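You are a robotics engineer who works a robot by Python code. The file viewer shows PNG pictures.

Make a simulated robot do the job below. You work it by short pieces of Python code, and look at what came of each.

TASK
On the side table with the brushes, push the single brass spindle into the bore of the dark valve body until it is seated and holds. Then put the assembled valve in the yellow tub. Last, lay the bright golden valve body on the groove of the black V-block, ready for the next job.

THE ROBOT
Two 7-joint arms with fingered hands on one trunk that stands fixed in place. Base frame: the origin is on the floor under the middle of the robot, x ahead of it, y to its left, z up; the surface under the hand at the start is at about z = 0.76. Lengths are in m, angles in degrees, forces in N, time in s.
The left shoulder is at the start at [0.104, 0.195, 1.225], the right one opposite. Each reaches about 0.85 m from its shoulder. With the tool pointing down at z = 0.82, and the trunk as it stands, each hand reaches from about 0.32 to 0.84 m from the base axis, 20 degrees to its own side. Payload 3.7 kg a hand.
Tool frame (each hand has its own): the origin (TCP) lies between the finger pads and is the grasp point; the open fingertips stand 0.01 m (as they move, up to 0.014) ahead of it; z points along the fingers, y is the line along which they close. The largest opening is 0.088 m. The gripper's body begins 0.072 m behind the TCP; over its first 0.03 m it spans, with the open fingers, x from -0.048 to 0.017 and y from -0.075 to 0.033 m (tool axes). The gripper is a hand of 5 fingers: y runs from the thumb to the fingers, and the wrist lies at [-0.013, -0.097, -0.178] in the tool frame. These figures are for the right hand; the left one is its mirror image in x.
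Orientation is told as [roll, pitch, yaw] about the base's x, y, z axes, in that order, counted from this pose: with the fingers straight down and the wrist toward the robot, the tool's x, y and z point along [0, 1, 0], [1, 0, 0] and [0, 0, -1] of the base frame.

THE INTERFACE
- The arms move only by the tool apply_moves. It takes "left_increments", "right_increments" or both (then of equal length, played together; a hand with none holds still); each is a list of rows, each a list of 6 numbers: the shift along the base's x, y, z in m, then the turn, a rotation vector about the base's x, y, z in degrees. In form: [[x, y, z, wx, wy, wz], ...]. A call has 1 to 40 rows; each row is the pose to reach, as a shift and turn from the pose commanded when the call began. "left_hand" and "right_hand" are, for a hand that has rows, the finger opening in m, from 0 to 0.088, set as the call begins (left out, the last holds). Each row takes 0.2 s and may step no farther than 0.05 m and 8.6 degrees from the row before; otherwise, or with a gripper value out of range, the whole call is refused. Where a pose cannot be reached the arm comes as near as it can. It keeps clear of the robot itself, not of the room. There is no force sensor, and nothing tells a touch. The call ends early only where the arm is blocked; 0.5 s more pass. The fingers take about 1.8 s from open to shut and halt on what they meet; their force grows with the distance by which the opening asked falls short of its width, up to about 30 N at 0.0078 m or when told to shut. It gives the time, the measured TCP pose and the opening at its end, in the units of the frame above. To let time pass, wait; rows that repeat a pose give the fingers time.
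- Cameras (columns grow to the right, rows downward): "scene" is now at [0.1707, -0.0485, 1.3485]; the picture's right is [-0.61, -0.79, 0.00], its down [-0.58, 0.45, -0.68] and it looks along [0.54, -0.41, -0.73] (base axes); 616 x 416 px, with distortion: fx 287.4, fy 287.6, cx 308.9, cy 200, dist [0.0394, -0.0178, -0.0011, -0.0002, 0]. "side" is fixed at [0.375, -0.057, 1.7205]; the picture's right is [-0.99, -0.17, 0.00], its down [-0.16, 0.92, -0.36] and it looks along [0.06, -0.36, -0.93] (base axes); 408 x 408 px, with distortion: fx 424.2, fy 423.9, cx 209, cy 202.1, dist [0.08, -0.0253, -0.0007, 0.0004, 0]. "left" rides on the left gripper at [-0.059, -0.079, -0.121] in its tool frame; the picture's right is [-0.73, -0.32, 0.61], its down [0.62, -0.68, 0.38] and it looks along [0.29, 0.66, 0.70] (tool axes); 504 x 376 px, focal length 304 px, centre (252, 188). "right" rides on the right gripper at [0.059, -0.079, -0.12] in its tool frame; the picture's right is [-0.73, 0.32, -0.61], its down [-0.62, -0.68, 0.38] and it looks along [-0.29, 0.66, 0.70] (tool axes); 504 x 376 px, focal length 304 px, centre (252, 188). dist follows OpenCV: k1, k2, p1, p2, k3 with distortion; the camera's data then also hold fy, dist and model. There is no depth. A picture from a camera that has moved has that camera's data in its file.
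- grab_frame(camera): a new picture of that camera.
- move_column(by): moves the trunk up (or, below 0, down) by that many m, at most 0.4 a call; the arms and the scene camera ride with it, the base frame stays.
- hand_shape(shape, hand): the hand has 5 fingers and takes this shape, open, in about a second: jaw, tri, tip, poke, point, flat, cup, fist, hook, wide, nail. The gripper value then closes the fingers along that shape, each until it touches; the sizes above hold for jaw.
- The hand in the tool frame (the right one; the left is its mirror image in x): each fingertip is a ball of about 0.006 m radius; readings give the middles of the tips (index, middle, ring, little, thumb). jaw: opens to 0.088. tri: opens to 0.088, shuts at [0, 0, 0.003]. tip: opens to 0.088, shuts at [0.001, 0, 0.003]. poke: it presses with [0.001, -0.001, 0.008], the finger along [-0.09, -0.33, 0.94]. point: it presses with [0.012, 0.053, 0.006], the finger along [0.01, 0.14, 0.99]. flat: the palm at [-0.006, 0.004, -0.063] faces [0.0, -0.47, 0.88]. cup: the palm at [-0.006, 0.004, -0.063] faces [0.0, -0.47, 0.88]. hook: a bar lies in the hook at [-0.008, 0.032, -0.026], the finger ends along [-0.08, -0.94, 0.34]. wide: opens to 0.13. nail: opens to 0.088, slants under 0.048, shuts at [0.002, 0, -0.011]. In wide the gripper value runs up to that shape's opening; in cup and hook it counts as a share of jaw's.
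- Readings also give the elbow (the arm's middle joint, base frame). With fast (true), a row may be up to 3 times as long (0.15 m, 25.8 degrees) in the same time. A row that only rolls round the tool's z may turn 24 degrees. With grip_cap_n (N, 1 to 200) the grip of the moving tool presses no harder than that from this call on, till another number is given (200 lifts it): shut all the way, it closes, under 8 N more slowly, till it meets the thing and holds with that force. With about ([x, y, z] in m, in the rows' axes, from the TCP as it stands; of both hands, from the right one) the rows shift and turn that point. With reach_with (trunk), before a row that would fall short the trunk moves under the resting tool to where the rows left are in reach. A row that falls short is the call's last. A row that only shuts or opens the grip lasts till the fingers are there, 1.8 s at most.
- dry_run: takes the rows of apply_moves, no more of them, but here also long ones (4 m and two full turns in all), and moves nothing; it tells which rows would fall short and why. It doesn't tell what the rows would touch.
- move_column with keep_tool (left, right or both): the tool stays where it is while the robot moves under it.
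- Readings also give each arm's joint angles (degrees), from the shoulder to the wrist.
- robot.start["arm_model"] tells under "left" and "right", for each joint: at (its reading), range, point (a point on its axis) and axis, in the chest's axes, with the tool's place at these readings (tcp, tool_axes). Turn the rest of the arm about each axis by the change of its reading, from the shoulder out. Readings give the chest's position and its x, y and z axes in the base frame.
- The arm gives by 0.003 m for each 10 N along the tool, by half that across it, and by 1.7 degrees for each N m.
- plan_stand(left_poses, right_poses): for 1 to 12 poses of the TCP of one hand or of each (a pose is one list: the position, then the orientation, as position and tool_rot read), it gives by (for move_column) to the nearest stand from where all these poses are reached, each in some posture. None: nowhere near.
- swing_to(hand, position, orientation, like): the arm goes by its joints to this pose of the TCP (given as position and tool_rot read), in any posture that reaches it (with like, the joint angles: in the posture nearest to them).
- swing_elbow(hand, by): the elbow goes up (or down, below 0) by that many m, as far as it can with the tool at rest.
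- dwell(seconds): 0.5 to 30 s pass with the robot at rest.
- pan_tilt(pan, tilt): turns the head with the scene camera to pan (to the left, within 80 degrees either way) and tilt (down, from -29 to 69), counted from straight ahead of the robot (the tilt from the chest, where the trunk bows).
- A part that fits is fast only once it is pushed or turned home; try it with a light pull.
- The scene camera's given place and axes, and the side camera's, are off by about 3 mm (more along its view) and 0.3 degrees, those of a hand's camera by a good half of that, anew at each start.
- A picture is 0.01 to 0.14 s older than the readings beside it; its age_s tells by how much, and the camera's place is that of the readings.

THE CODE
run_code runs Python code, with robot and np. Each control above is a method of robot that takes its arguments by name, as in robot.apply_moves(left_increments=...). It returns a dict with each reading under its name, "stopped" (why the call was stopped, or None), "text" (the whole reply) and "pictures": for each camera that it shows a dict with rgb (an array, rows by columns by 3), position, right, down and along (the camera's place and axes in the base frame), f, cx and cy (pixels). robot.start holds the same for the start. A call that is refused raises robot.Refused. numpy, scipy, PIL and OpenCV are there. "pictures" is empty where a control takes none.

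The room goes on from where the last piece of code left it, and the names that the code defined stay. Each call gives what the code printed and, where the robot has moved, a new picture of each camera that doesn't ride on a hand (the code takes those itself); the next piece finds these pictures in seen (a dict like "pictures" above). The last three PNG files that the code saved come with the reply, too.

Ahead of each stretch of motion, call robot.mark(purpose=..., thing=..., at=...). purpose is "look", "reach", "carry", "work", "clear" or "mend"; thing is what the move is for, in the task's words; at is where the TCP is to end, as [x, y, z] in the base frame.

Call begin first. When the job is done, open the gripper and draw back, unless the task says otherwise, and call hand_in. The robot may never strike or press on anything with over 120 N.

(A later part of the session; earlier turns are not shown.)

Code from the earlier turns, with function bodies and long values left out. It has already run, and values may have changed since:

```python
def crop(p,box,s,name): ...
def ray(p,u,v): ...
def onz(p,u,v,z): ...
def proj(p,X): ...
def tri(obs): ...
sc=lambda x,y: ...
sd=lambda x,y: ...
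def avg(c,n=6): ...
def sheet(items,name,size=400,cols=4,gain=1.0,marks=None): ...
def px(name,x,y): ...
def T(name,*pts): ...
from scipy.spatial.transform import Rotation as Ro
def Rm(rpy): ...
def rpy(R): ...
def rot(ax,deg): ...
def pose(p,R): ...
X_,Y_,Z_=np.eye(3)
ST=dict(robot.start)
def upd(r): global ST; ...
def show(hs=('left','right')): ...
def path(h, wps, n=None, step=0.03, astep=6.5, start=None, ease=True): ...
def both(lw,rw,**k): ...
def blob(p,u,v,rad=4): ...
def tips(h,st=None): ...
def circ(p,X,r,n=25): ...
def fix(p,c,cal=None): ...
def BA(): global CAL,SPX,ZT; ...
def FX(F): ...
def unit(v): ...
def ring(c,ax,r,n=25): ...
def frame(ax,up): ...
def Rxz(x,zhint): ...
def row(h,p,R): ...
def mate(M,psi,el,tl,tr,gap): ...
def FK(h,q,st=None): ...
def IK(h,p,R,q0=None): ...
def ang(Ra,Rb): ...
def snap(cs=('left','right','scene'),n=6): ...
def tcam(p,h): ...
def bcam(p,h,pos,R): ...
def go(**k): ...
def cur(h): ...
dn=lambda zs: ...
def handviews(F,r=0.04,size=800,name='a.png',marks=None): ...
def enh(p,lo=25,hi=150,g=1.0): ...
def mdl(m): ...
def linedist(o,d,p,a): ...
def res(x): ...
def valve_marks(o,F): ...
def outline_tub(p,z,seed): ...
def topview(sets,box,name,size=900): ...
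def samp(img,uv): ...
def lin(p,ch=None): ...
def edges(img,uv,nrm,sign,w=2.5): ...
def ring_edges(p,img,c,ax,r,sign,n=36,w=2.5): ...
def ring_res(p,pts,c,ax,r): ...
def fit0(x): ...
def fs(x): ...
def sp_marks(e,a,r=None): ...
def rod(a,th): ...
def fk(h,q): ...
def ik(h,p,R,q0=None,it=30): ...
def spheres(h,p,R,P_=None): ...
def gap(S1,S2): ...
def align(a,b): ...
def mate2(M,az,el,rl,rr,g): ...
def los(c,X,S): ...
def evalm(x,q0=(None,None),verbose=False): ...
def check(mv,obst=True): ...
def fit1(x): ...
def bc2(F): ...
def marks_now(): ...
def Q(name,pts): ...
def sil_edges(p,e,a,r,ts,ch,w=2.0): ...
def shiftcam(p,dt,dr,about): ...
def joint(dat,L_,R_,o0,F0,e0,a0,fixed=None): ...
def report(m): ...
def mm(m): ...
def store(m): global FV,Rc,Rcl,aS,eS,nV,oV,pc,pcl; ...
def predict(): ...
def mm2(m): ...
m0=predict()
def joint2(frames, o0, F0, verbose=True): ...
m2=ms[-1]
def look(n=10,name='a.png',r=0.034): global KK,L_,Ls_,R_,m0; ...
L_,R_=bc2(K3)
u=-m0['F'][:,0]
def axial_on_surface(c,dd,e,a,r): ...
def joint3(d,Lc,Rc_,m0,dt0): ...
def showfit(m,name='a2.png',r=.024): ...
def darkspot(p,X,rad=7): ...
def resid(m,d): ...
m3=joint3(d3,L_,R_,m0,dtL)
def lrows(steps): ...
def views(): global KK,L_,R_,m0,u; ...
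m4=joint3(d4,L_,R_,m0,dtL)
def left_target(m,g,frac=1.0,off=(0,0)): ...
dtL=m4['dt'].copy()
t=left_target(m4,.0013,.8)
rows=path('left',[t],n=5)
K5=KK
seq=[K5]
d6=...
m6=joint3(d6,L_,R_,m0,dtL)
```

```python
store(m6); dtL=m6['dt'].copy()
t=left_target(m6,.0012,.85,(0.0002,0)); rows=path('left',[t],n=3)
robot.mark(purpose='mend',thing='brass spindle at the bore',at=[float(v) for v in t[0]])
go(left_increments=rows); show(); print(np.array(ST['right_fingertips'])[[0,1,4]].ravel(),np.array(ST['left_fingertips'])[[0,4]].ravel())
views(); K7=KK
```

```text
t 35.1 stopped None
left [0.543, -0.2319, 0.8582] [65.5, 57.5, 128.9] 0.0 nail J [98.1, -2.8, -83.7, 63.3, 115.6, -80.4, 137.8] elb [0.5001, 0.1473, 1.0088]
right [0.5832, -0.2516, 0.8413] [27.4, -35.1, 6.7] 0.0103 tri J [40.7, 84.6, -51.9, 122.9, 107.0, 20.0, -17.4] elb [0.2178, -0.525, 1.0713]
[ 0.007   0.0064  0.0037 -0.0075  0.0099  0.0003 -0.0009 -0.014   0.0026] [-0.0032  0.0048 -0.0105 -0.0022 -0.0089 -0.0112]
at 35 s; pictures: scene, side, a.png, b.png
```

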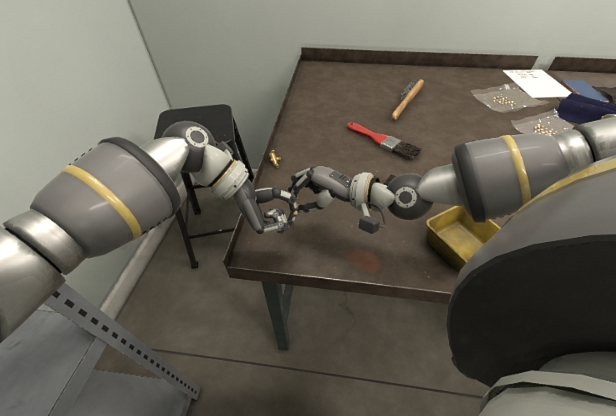

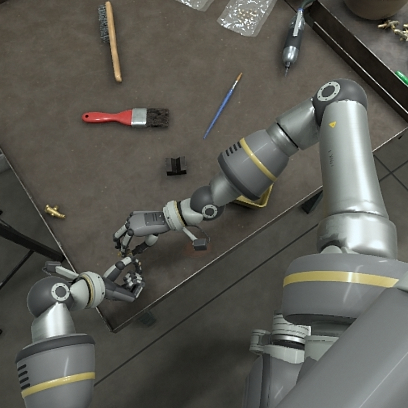

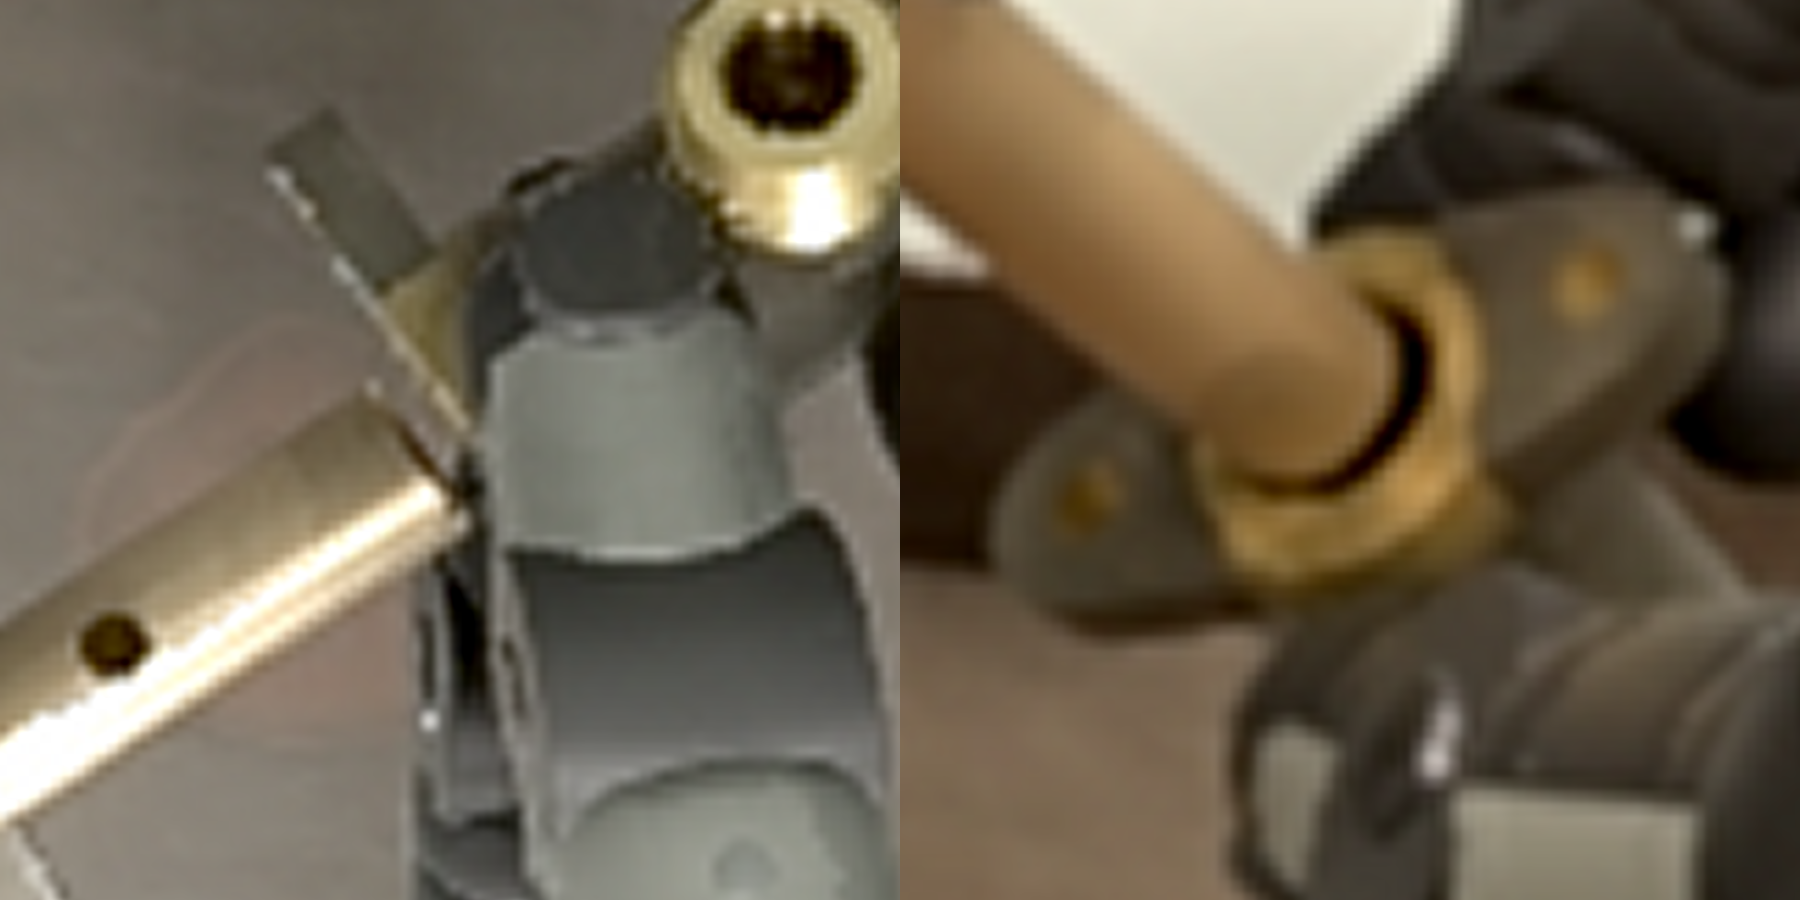

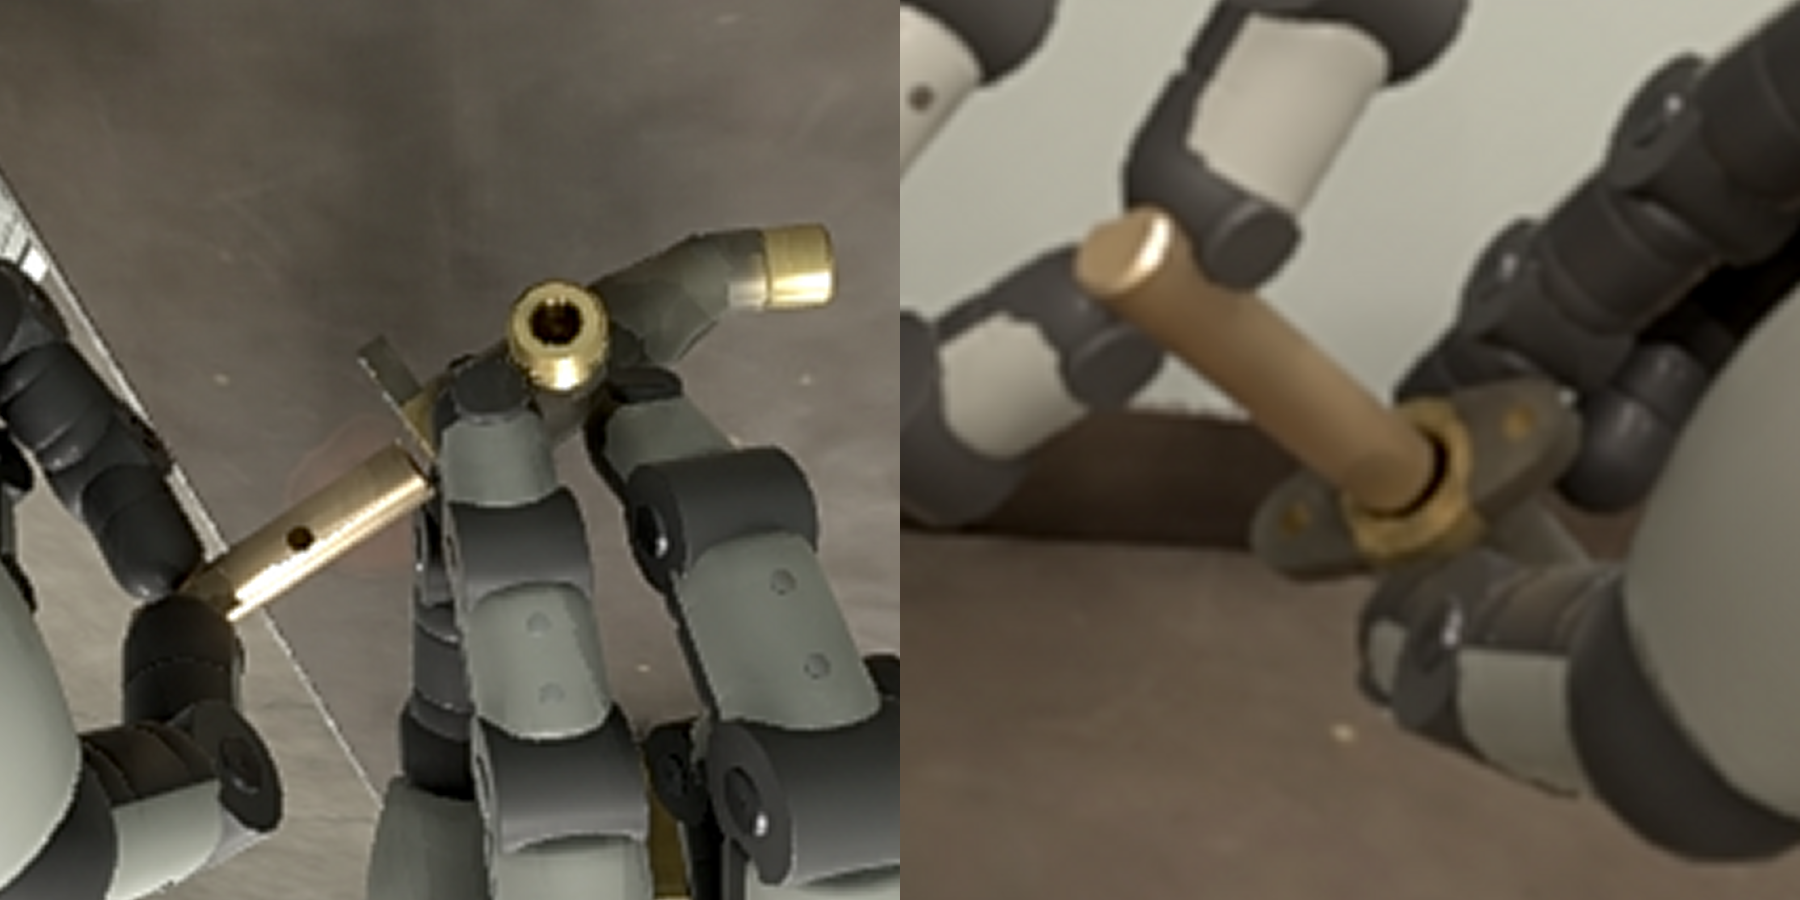

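```python
d7=dict(L=dict(earcorner=Q('a.png',[(263,155)])[0],earside=Q('a.png',[(328,108)]),port=Q('b.png',[(557,321)])[0],noz=Q('b.png',[(799,267)])[0],hole=darkspot(L_,m0['e']-.015*m0['a'],5),
               tip=Q('a.png',[(421,457)])[0],sil=Q('a.png',[(15,620),(190,505),(368,393),(25,815),(240,678),(455,535)])),
        R=dict(earB=Q('a.png',[(1090,500)])[0],earT=Q('a.png',[(1587,283)])[0],outer=Q('a.png',[(1400,230),(1330,245),(1482,370),(1440,500),(1370,560),(1290,580),(1228,555),(1195,470)]),
               sil=Q('a.png',[(1020,15),(1150,122),(1300,247),(910,205),(1040,310),(1180,425)]),tiparc=Q('a.png',[(1385,325),(1398,375),(1380,430),(1335,472),(1280,483)]),rear=Q('b.png',[(1122,252)])[0]))
m7=joint3(d7,L_,R_,m0,dtL); resid(m7,d7); showfit(m7,r=.016)
for nm,mk in(('K7',m7),): print(nm,((mk['o']-m2['o'])@m2['F']*1000).round(1),np.degrees(mk['F'][:,0]@m2['F'])[1:].round(1),'spindle',np.degrees(mk['a']@m2['F'])[1:].round(1))
```

```text
rms 0.26 tip mm, dir deg [-1.84 -1.22  0.08  4.57  0.95] sd [0.2  0.21 0.12 0.8  0.43] cam [-1.64  0.2   1.26  0.19 -0.35  0.35]
 valve moved [0.9 1.7 0.4] [ 1.2  1.3 -5.7]  spindle tip moved [0.2 0.5 0.5] [-0.  -0.3  0. ]
L noz [-0.1 -0.1]
L port [-0.3  0.5]
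L tip [0.1 0. ]
L sil [ 0.   0.  -0.3 -0.   0.  -0.3]
R earB [0.1 0.5]
R earT [0.2 0.2]
R rear [ 0.1 -0.3]
R outer [ 0.6  0.3 -1.3  0.6  1.2  1.1  0.3 -1.2]
R tiparc [ 0.1 -0.4 -0.5 -0.5 -0.4]
R sil [-0.2  0.1  0.3 -0.2  0.   0.4]
K7 [ 2.6  1.  -0. ] [-5.4 -4.2] spindle [-0.9 -3.1]
at 35 s; pictures: a2.png
```

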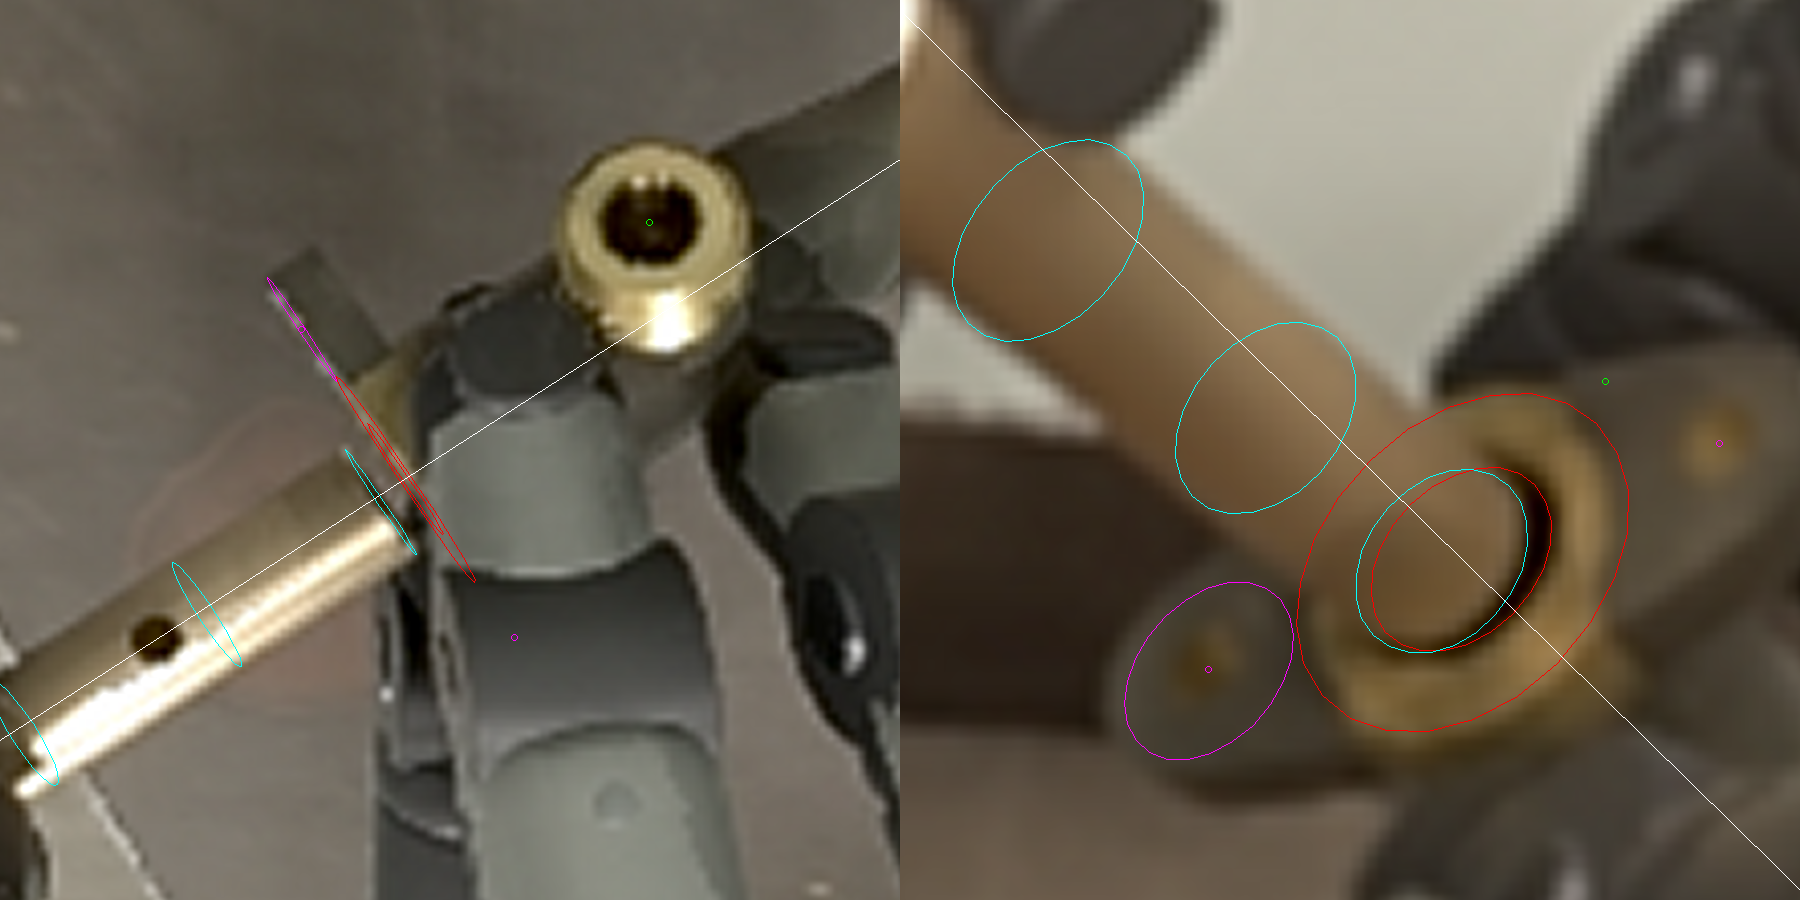

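```python
store(m7); dtL=m7['dt'].copy(); Fv_=m7['F']
robot.mark(purpose='work',thing='brass spindle into the bore of the dark valve body',at=[float(v) for v in cur('left')[0]+Fv_@[.02,0,0]])
go(left_increments=lrows([(1.2,1.0,-.05),(3.9,1.0,-.05)])); show(); print(np.array(ST['right_fingertips'])[[0,1,4]].ravel(),np.array(ST['left_fingertips'])[[0,4]].ravel())
views(); K8=KK
```

```text
t 35.9 stopped None
left [0.5473, -0.2332, 0.8553] [65.7, 57.4, 128.9] 0.0 nail J [98.0, -3.6, -83.6, 61.4, 115.7, -80.9, 136.7] elb [0.4991, 0.144, 1.0112]
right [0.5834, -0.2514, 0.8412] [27.4, -35.1, 6.7] 0.0076 tri J [40.7, 84.5, -51.9, 122.9, 107.1, 20.0, -17.5] elb [0.2193, -0.5241, 1.0713]
[ 0.0121  0.0038  0.0041 -0.0079  0.0081  0.0016 -0.001  -0.0126  0.002 ] [-0.0032  0.0048 -0.0105 -0.0022 -0.0089 -0.0112]
at 36 s; pictures: scene, side, a.png, b.png
```

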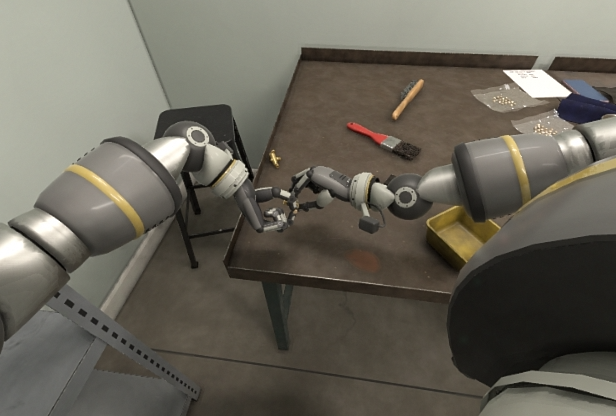

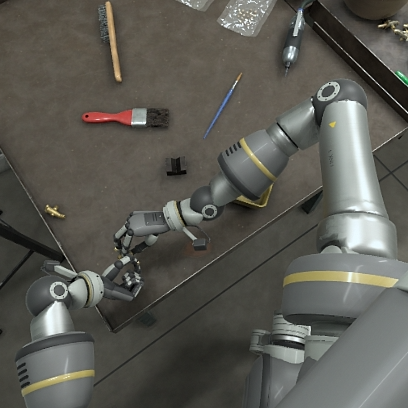

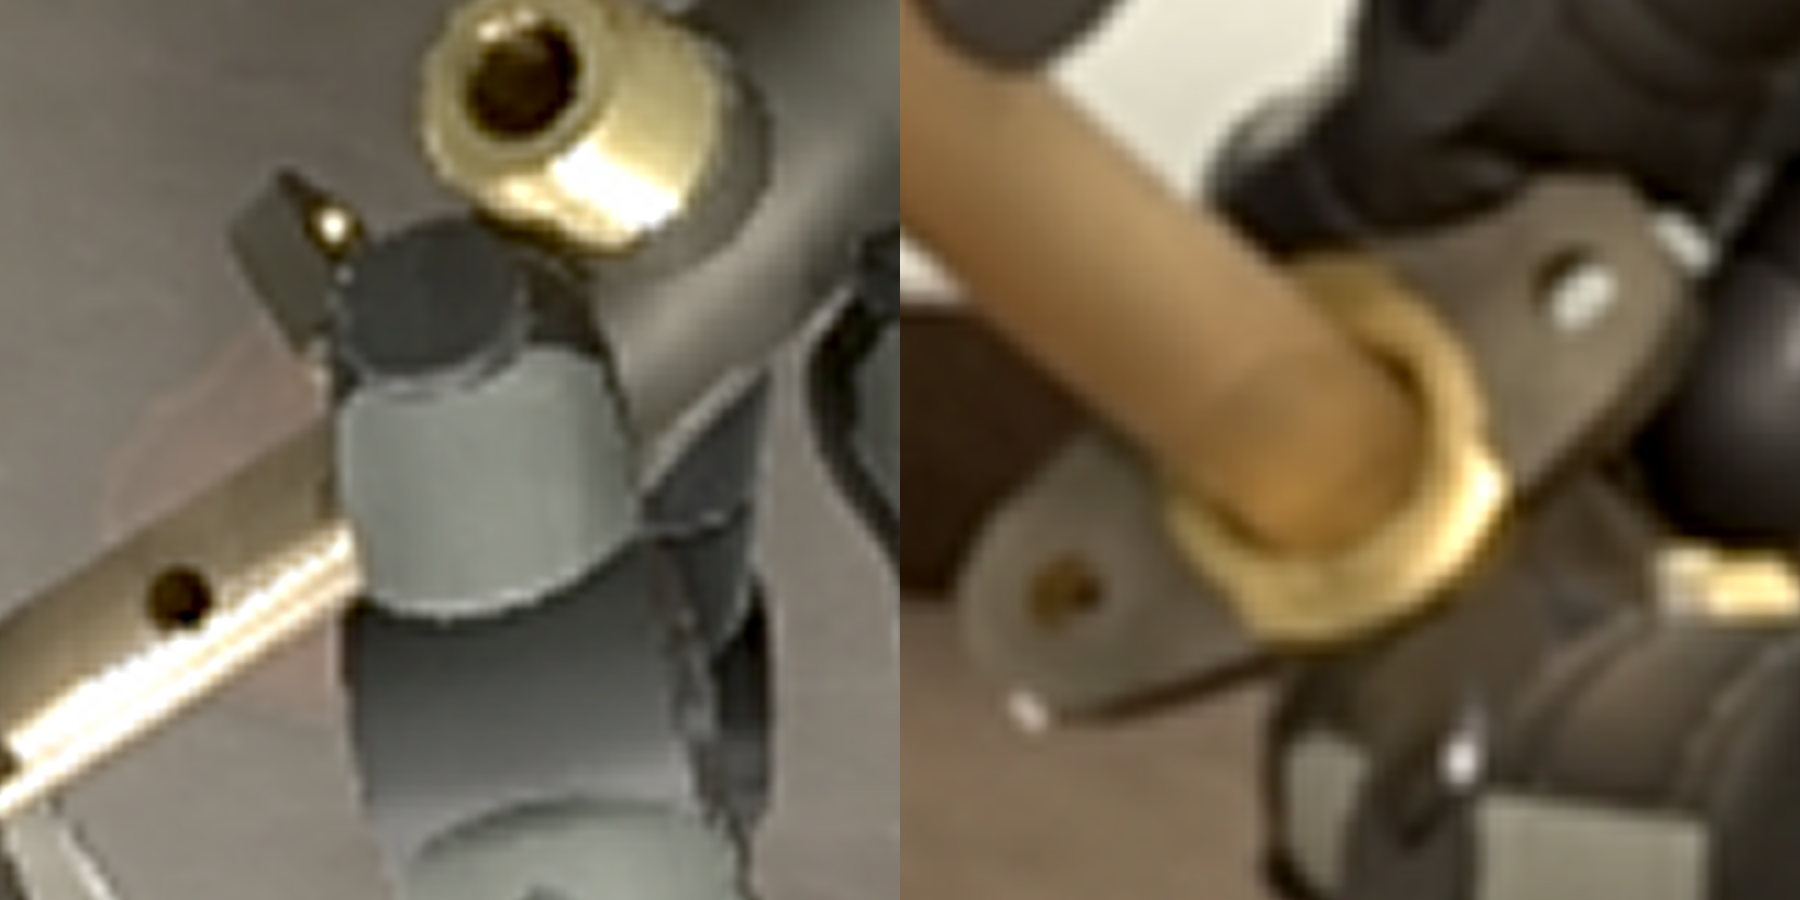

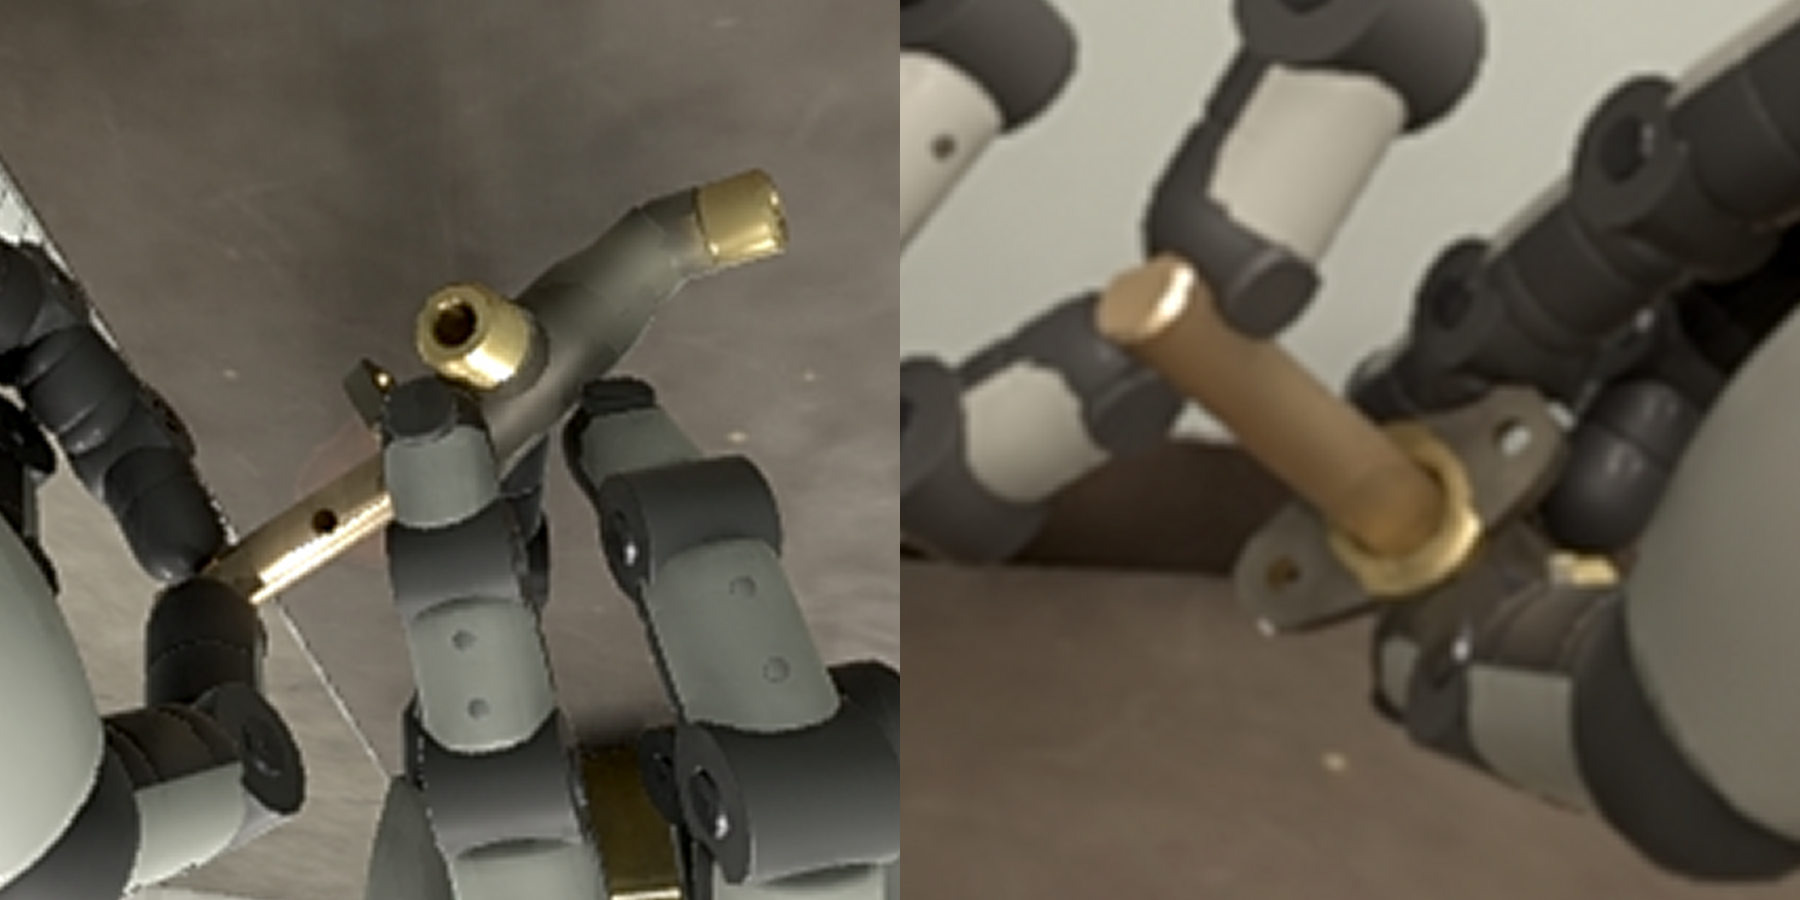

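```python
d8=dict(L=dict(earcorner=Q('a.png',[(226,222)])[0],earside=Q('a.png',[(285,170)]),port=Q('b.png',[(454,325)])[0],noz=Q('b.png',[(744,218)])[0],hole=darkspot(L_,m0['e']-.015*m0['a'],5),
               sil=Q('a.png',[(15,620),(170,522),(315,430),(25,805),(190,700),(350,598)])),
        R=dict(earB=Q('a.png',[(1066,595)])[0],earT=Q('a.png',[(1575,287)])[0],outer=Q('a.png',[(1350,255),(1440,310),(1508,480),(1460,565),(1380,625),(1300,643),(1170,510)]),
               sil=Q('a.png',[(1060,85),(1160,165),(1270,252),(910,245),(1020,340),(1120,428)]),rear=Q('b.png',[(1147,300)])[0]))
mi=dict(m0); mi['F']=m0['F']@rot(Z_,15)
m8=joint3(d8,L_,R_,mi,dtL); resid(m8,d8); showfit(m8,r=.024)
for nm,mk in(('K8',m8),): print(nm,((mk['o']-m2['o'])@m2['F']*1000).round(1),np.degrees(mk['F'][:,0]@m2['F'])[1:].round(1),'spindle',np.degrees(mk['a']@m2['F'])[1:].round(1))
pc,Rc=cur('right'); tp=pc+np.array(ST['right_fingertips'])[[0,1,4]]@Rc.T
print('tips in valve frame',(tp-m8['o'])@m8['F']*1000); print('valve in tool',(m8['o']-pc)@Rc,Rc.T@m8['F'])
```

```text
rms 0.32 tip mm, dir deg [  2.93  -0.87   0.29 -12.25   5.42] sd [0.31 0.39 0.18 1.15 0.66] cam [-2.02 -0.    3.03  0.2  -0.34  0.5 ]
 valve moved [-2.7 -2.   1. ] [-10.6   6.5   0.2]  spindle tip moved [-1.7 -2.1  1.1] [-0.2 -1.   0.3]
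L noz [-0.   0.2]
L port [-0.3 -0.1]
L sil [-0.2 -0.2 -0.2 -0.1 -0.3 -0.4]
R earB [0.4 0.2]
R earT [0.4 0.4]
R rear [-0.2 -0.4]
R outer [ 0.7 -1.2  0.7  0.5  0.6  0.7 -1.3]
R sil [-0.2  0.2  0.7 -0.3  0.1  0.7]
K8 [ 0.3 -1.5  1. ] [  9.4 -10.1] spindle [-1.9 -2.9]
tips in valve frame [[ 8.0836 11.2743  1.477 ]
 [22.3517  0.892  12.1245]
 [10.7102 -9.0774 -3.4108]]
valve in tool [ 0.0113 -0.0077 -0.0038] [[-0.7177  0.6249 -0.3073]
 [ 0.335   0.6967  0.6344]
 [ 0.6105  0.3523 -0.7093]]
at 36 s; pictures: a2.png
```

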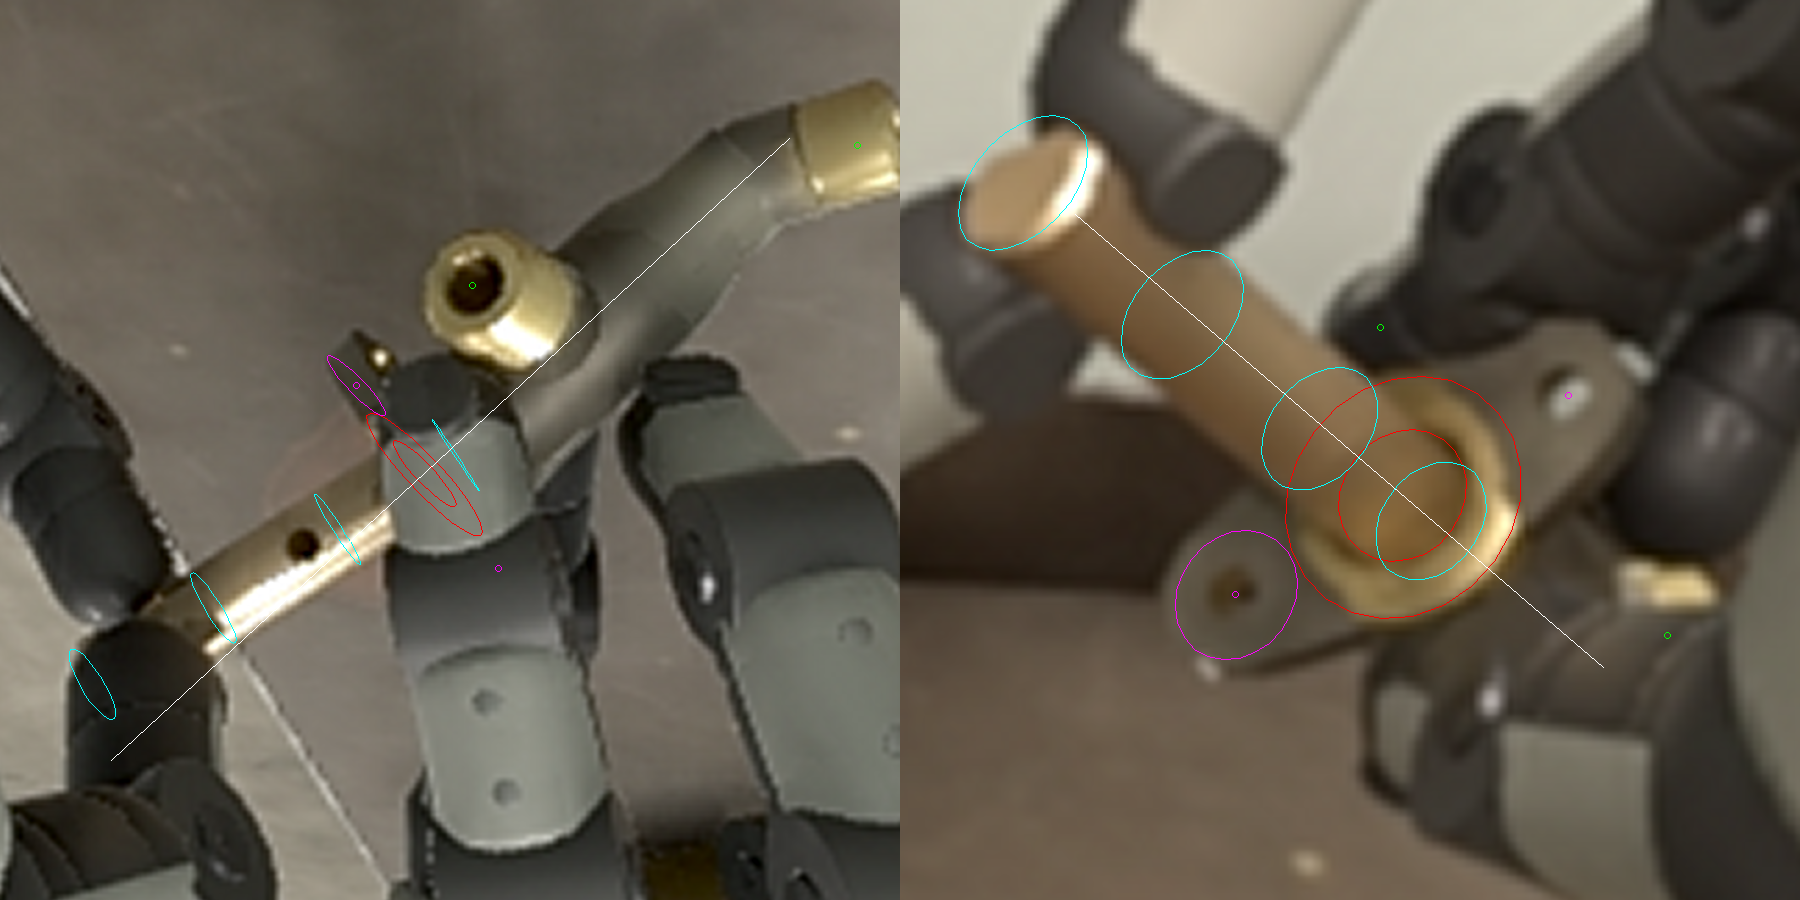

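```python
store(m8); dtL=m8['dt'].copy()
def ins_pose(m,frac,adv,lat=(0,0)):
    pl_,Rl_=cur('left'); a=m['a']; F=m['F']
    piv=m['e']-a*((m['e']-m['o'])@F[:,0])/(a@F[:,0])
    dR=Ro.from_rotvec(Ro.from_matrix(align(a,F[:,0])).as_rotvec()*frac).as_matrix()
    return piv+dR@(pl_-piv)+dR@a*adv/1000+(F[:,1]*lat[0]+F[:,2]*lat[1])/1000,dR@Rl_
seqp=[(.3,.7),(.55,1.6),(.65,3.2),(.65,5.2),(.65,7.2),(.65,9)]
rows=[row('left',*ins_pose(m8,f_,a_)) for f_,a_ in seqp]
check(dict(left_increments=rows+[row('left',*ins_pose(m8,.65,15)),row('left',*ins_pose(m8,.65,20))]))
```

```text
rows 8 gap [ 0.017  0.016  0.014  0.013  0.011  0.009  0.003 -0.001] low [0.8177 0.8287] [102.  -4. -90.  62. 117. -74. 144.] [ 41.  84. -52. 123. 107.  19. -17.]
['every row is in reach']
at 36 s; pictures: scene, side
```

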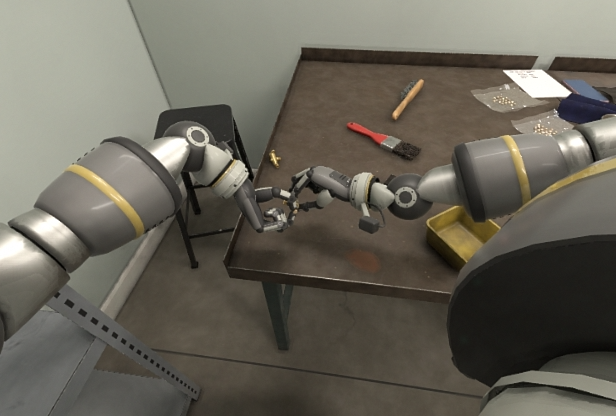

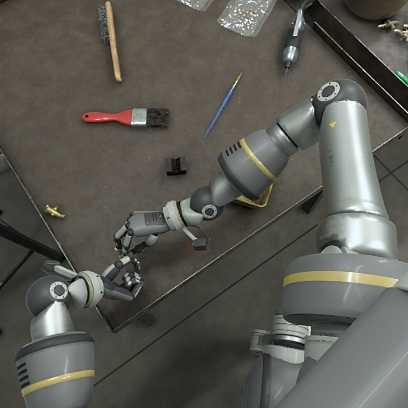

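```python
go(left_increments=rows); show(); print(np.array(ST['right_fingertips'])[[0,1,4]].ravel(),np.array(ST['left_fingertips'])[[0,4]].ravel())
views(); K9=KK
```

```text
t 37.5 stopped None
left [0.5524, -0.2393, 0.8498] [58.5, 55.2, 130.3] 0.0 nail J [99.0, -2.7, -85.2, 65.5, 112.4, -75.7, 147.2] elb [0.5039, 0.1486, 1.0141]
right [0.5832, -0.2515, 0.841] [27.2, -34.9, 6.7] 0.006 tri J [40.7, 84.5, -51.9, 122.9, 107.0, 20.0, -17.5] elb [0.2193, -0.5241, 1.0713]
[ 0.0073  0.0046  0.0044 -0.008   0.0063  0.      0.0015 -0.0137  0.0031] [-0.0044  0.0047 -0.0109 -0.0037 -0.0092 -0.0111]
at 37 s; pictures: scene, side, a.png, b.png
```

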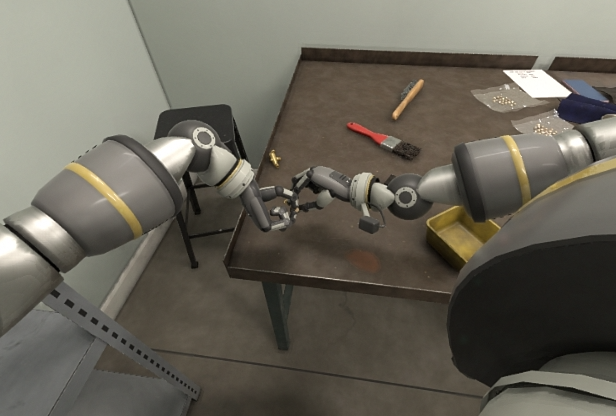

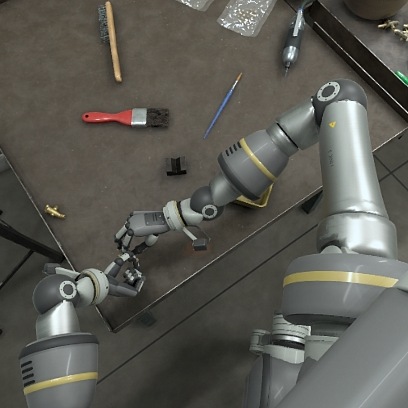

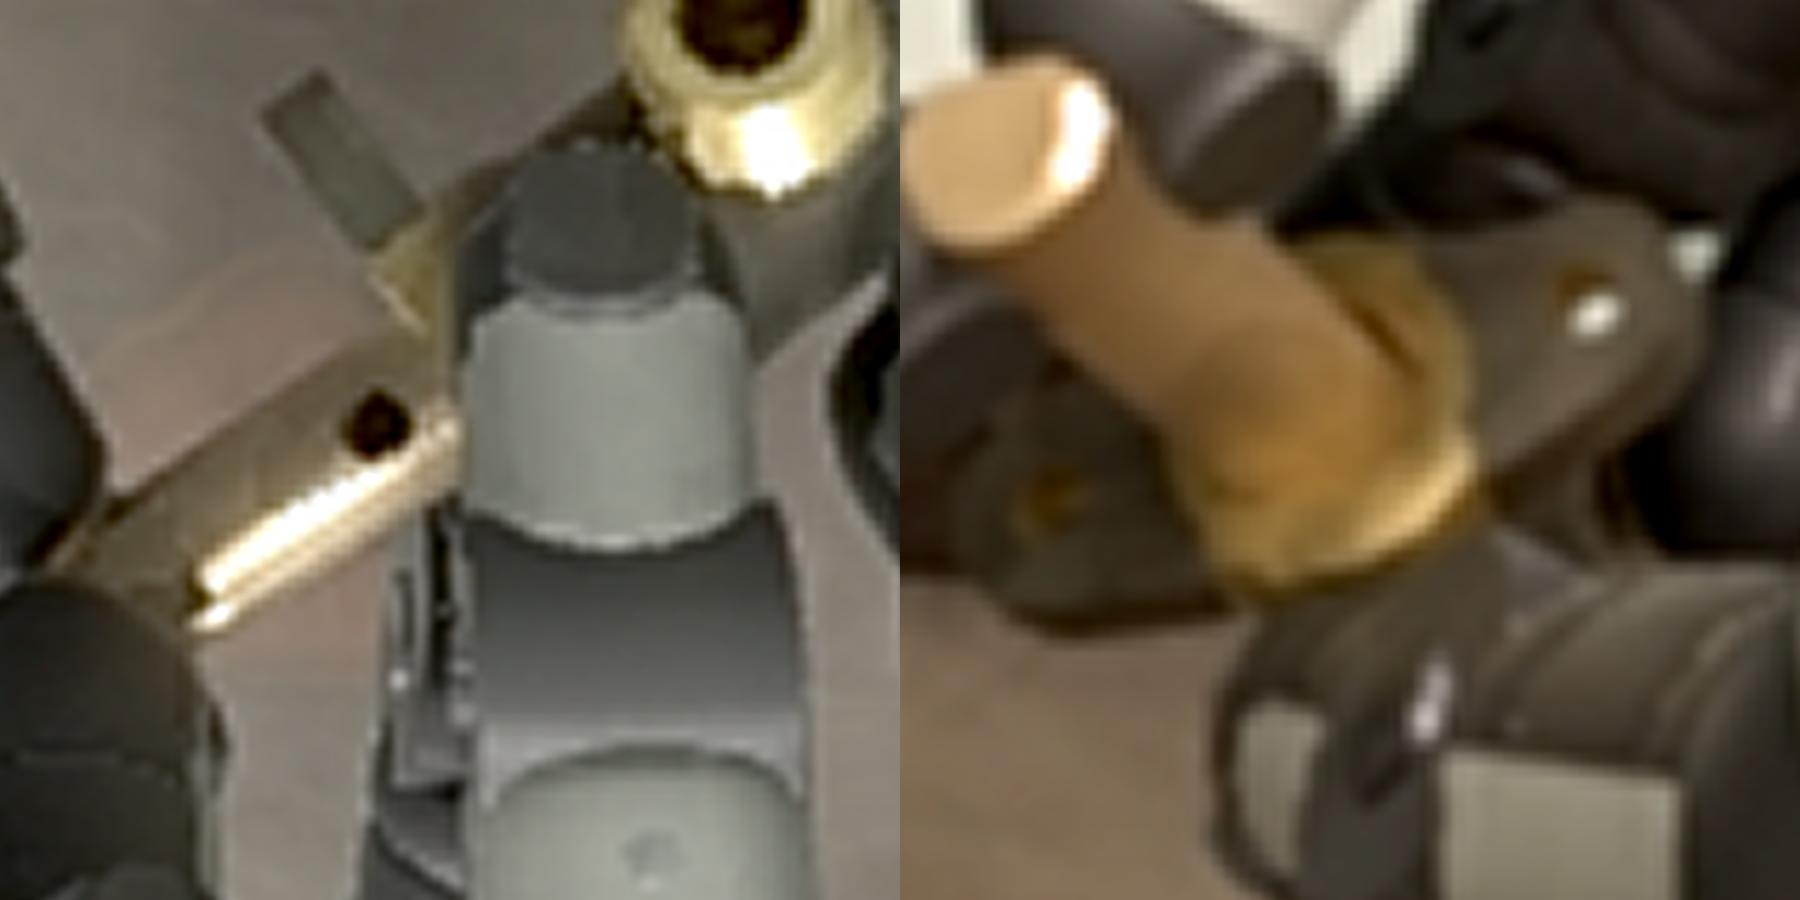

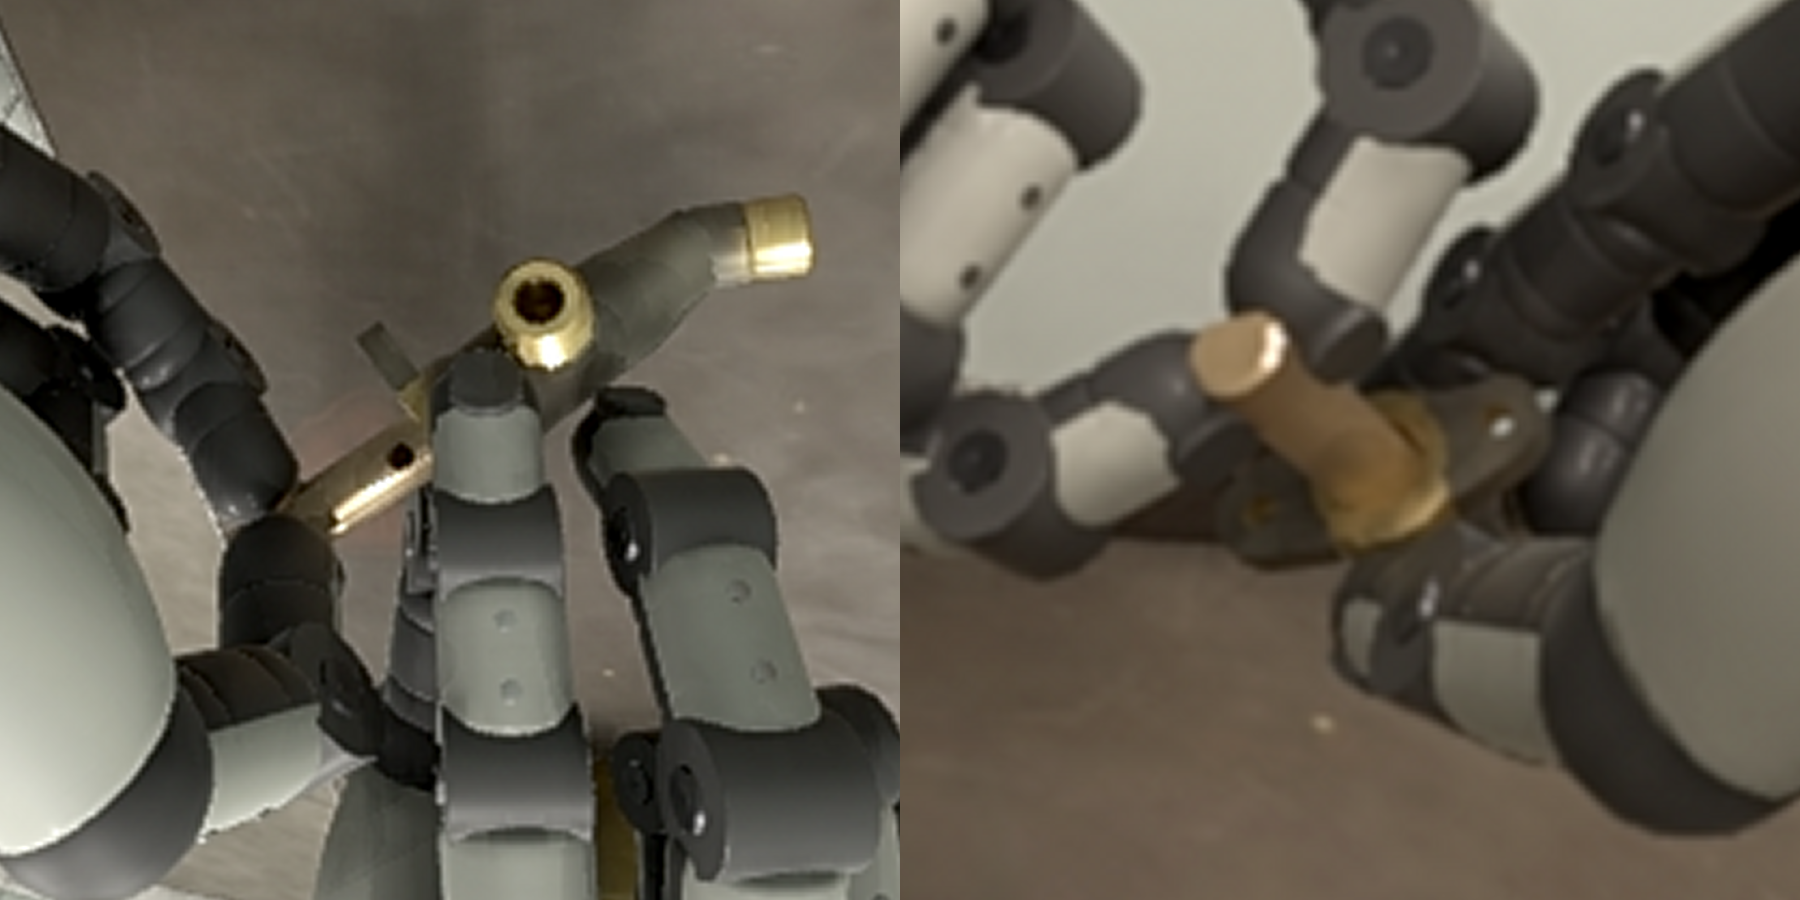

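```python
d9=dict(L=dict(earcorner=Q('a.png',[(260,115)])[0],earside=Q('a.png',[(322,70)]),port=Q('b.png',[(539,302)])[0],noz=Q('b.png',[(780,238)])[0],hole=Q('a.png',[(378,425)])[0],
               sil=Q('a.png',[(115,487),(250,400),(370,322),(225,630),(330,562),(440,492)])),
        R=dict(earB=Q('a.png',[(1052,505)])[0],earT=Q('a.png',[(1585,298)])[0],sil=Q('a.png',[(1275,240),(1350,315),(1025,322),(1150,425)]),rear=Q('b.png',[(1237,355)])[0]))
m9=joint3(d9,L_,R_,m0,dtL); resid(m9,d9); showfit(m9,r=.024)
print('flat shoulder',axial_on_surface(*ray(m9['L'],*px('a.png',197,587)[1:]),m9['e'],m9['a'],m9['rs']))
pc,Rc=cur('right'); tp=pc+np.array(ST['right_fingertips'])[[0,1,4]]@Rc.T
print('tips in valve frame',(tp-m9['o'])@m9['F']*1000); print('valve in tool',(m9['o']-pc)@Rc,Rc.T@m9['F'])
store(m9); dtL=m9['dt'].copy()
for adv in(0,5,10,14):
    S1=spheres('left',*ins_pose(m9,0,adv));S2=spheres('right',*cur('right')); G_=np.linalg.norm(S1[:,None,:3]-S2[None,:,:3],axis=2)-S1[:,None,3]-S2[None,:,3]
    print(adv,[(np.unravel_index(k,G_.shape),round(G_.ravel()[k]*1000)) for k in np.argsort(G_.ravel())[:3]])
```

```text
rms 0.25 tip mm, dir deg [11.48  1.18  0.57  7.27  4.69] sd [0.21 0.42 0.18 0.98 0.56] cam [-3.64 -0.64  2.58  0.23 -0.3   0.58]
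 valve moved [0.1 1.5 0.1] [ 9.3  3.3 -9.3]  spindle tip moved [-0.3  1.9 -0.4] [ 0.1  1.8 -0.1]
L noz [-0.   0.1]
L port [-0.1 -0.1]
L sil [0.4 0.3 0.2 0.3 0.3 0.3]
R earB [ 0.1 -0. ]
R earT [0.1 0. ]
R rear [-0.4  0.1]
R sil [0.5 0.1 0.  0.6]
flat shoulder 0.024893674772703704
tips in valve frame [[10.2998  9.7237  2.4176]
 [19.9674  2.911  13.2094]
 [10.8294 -8.5119 -3.6983]]
valve in tool [ 0.0121 -0.0066 -0.0032] [[-0.7835  0.4418 -0.4369]
 [ 0.1771  0.8327  0.5246]
 [ 0.5956  0.3336 -0.7307]]
0 [((np.int64(0), np.int64(4)), 9), ((np.int64(0), np.int64(5)), 9), ((np.int64(1), np.int64(5)), 13)]
5 [((np.int64(0), np.int64(4)), 4), ((np.int64(0), np.int64(5)), 5), ((np.int64(1), np.int64(5)), 9)]
10 [((np.int64(0), np.int64(4)), -1), ((np.int64(0), np.int64(5)), 2), ((np.int64(1), np.int64(5)), 5)]
14 [((np.int64(0), np.int64(4)), -4), ((np.int64(0), np.int64(5)), 0), ((np.int64(1), np.int64(5)), 3)]
at 37 s; pictures: a2.png
```

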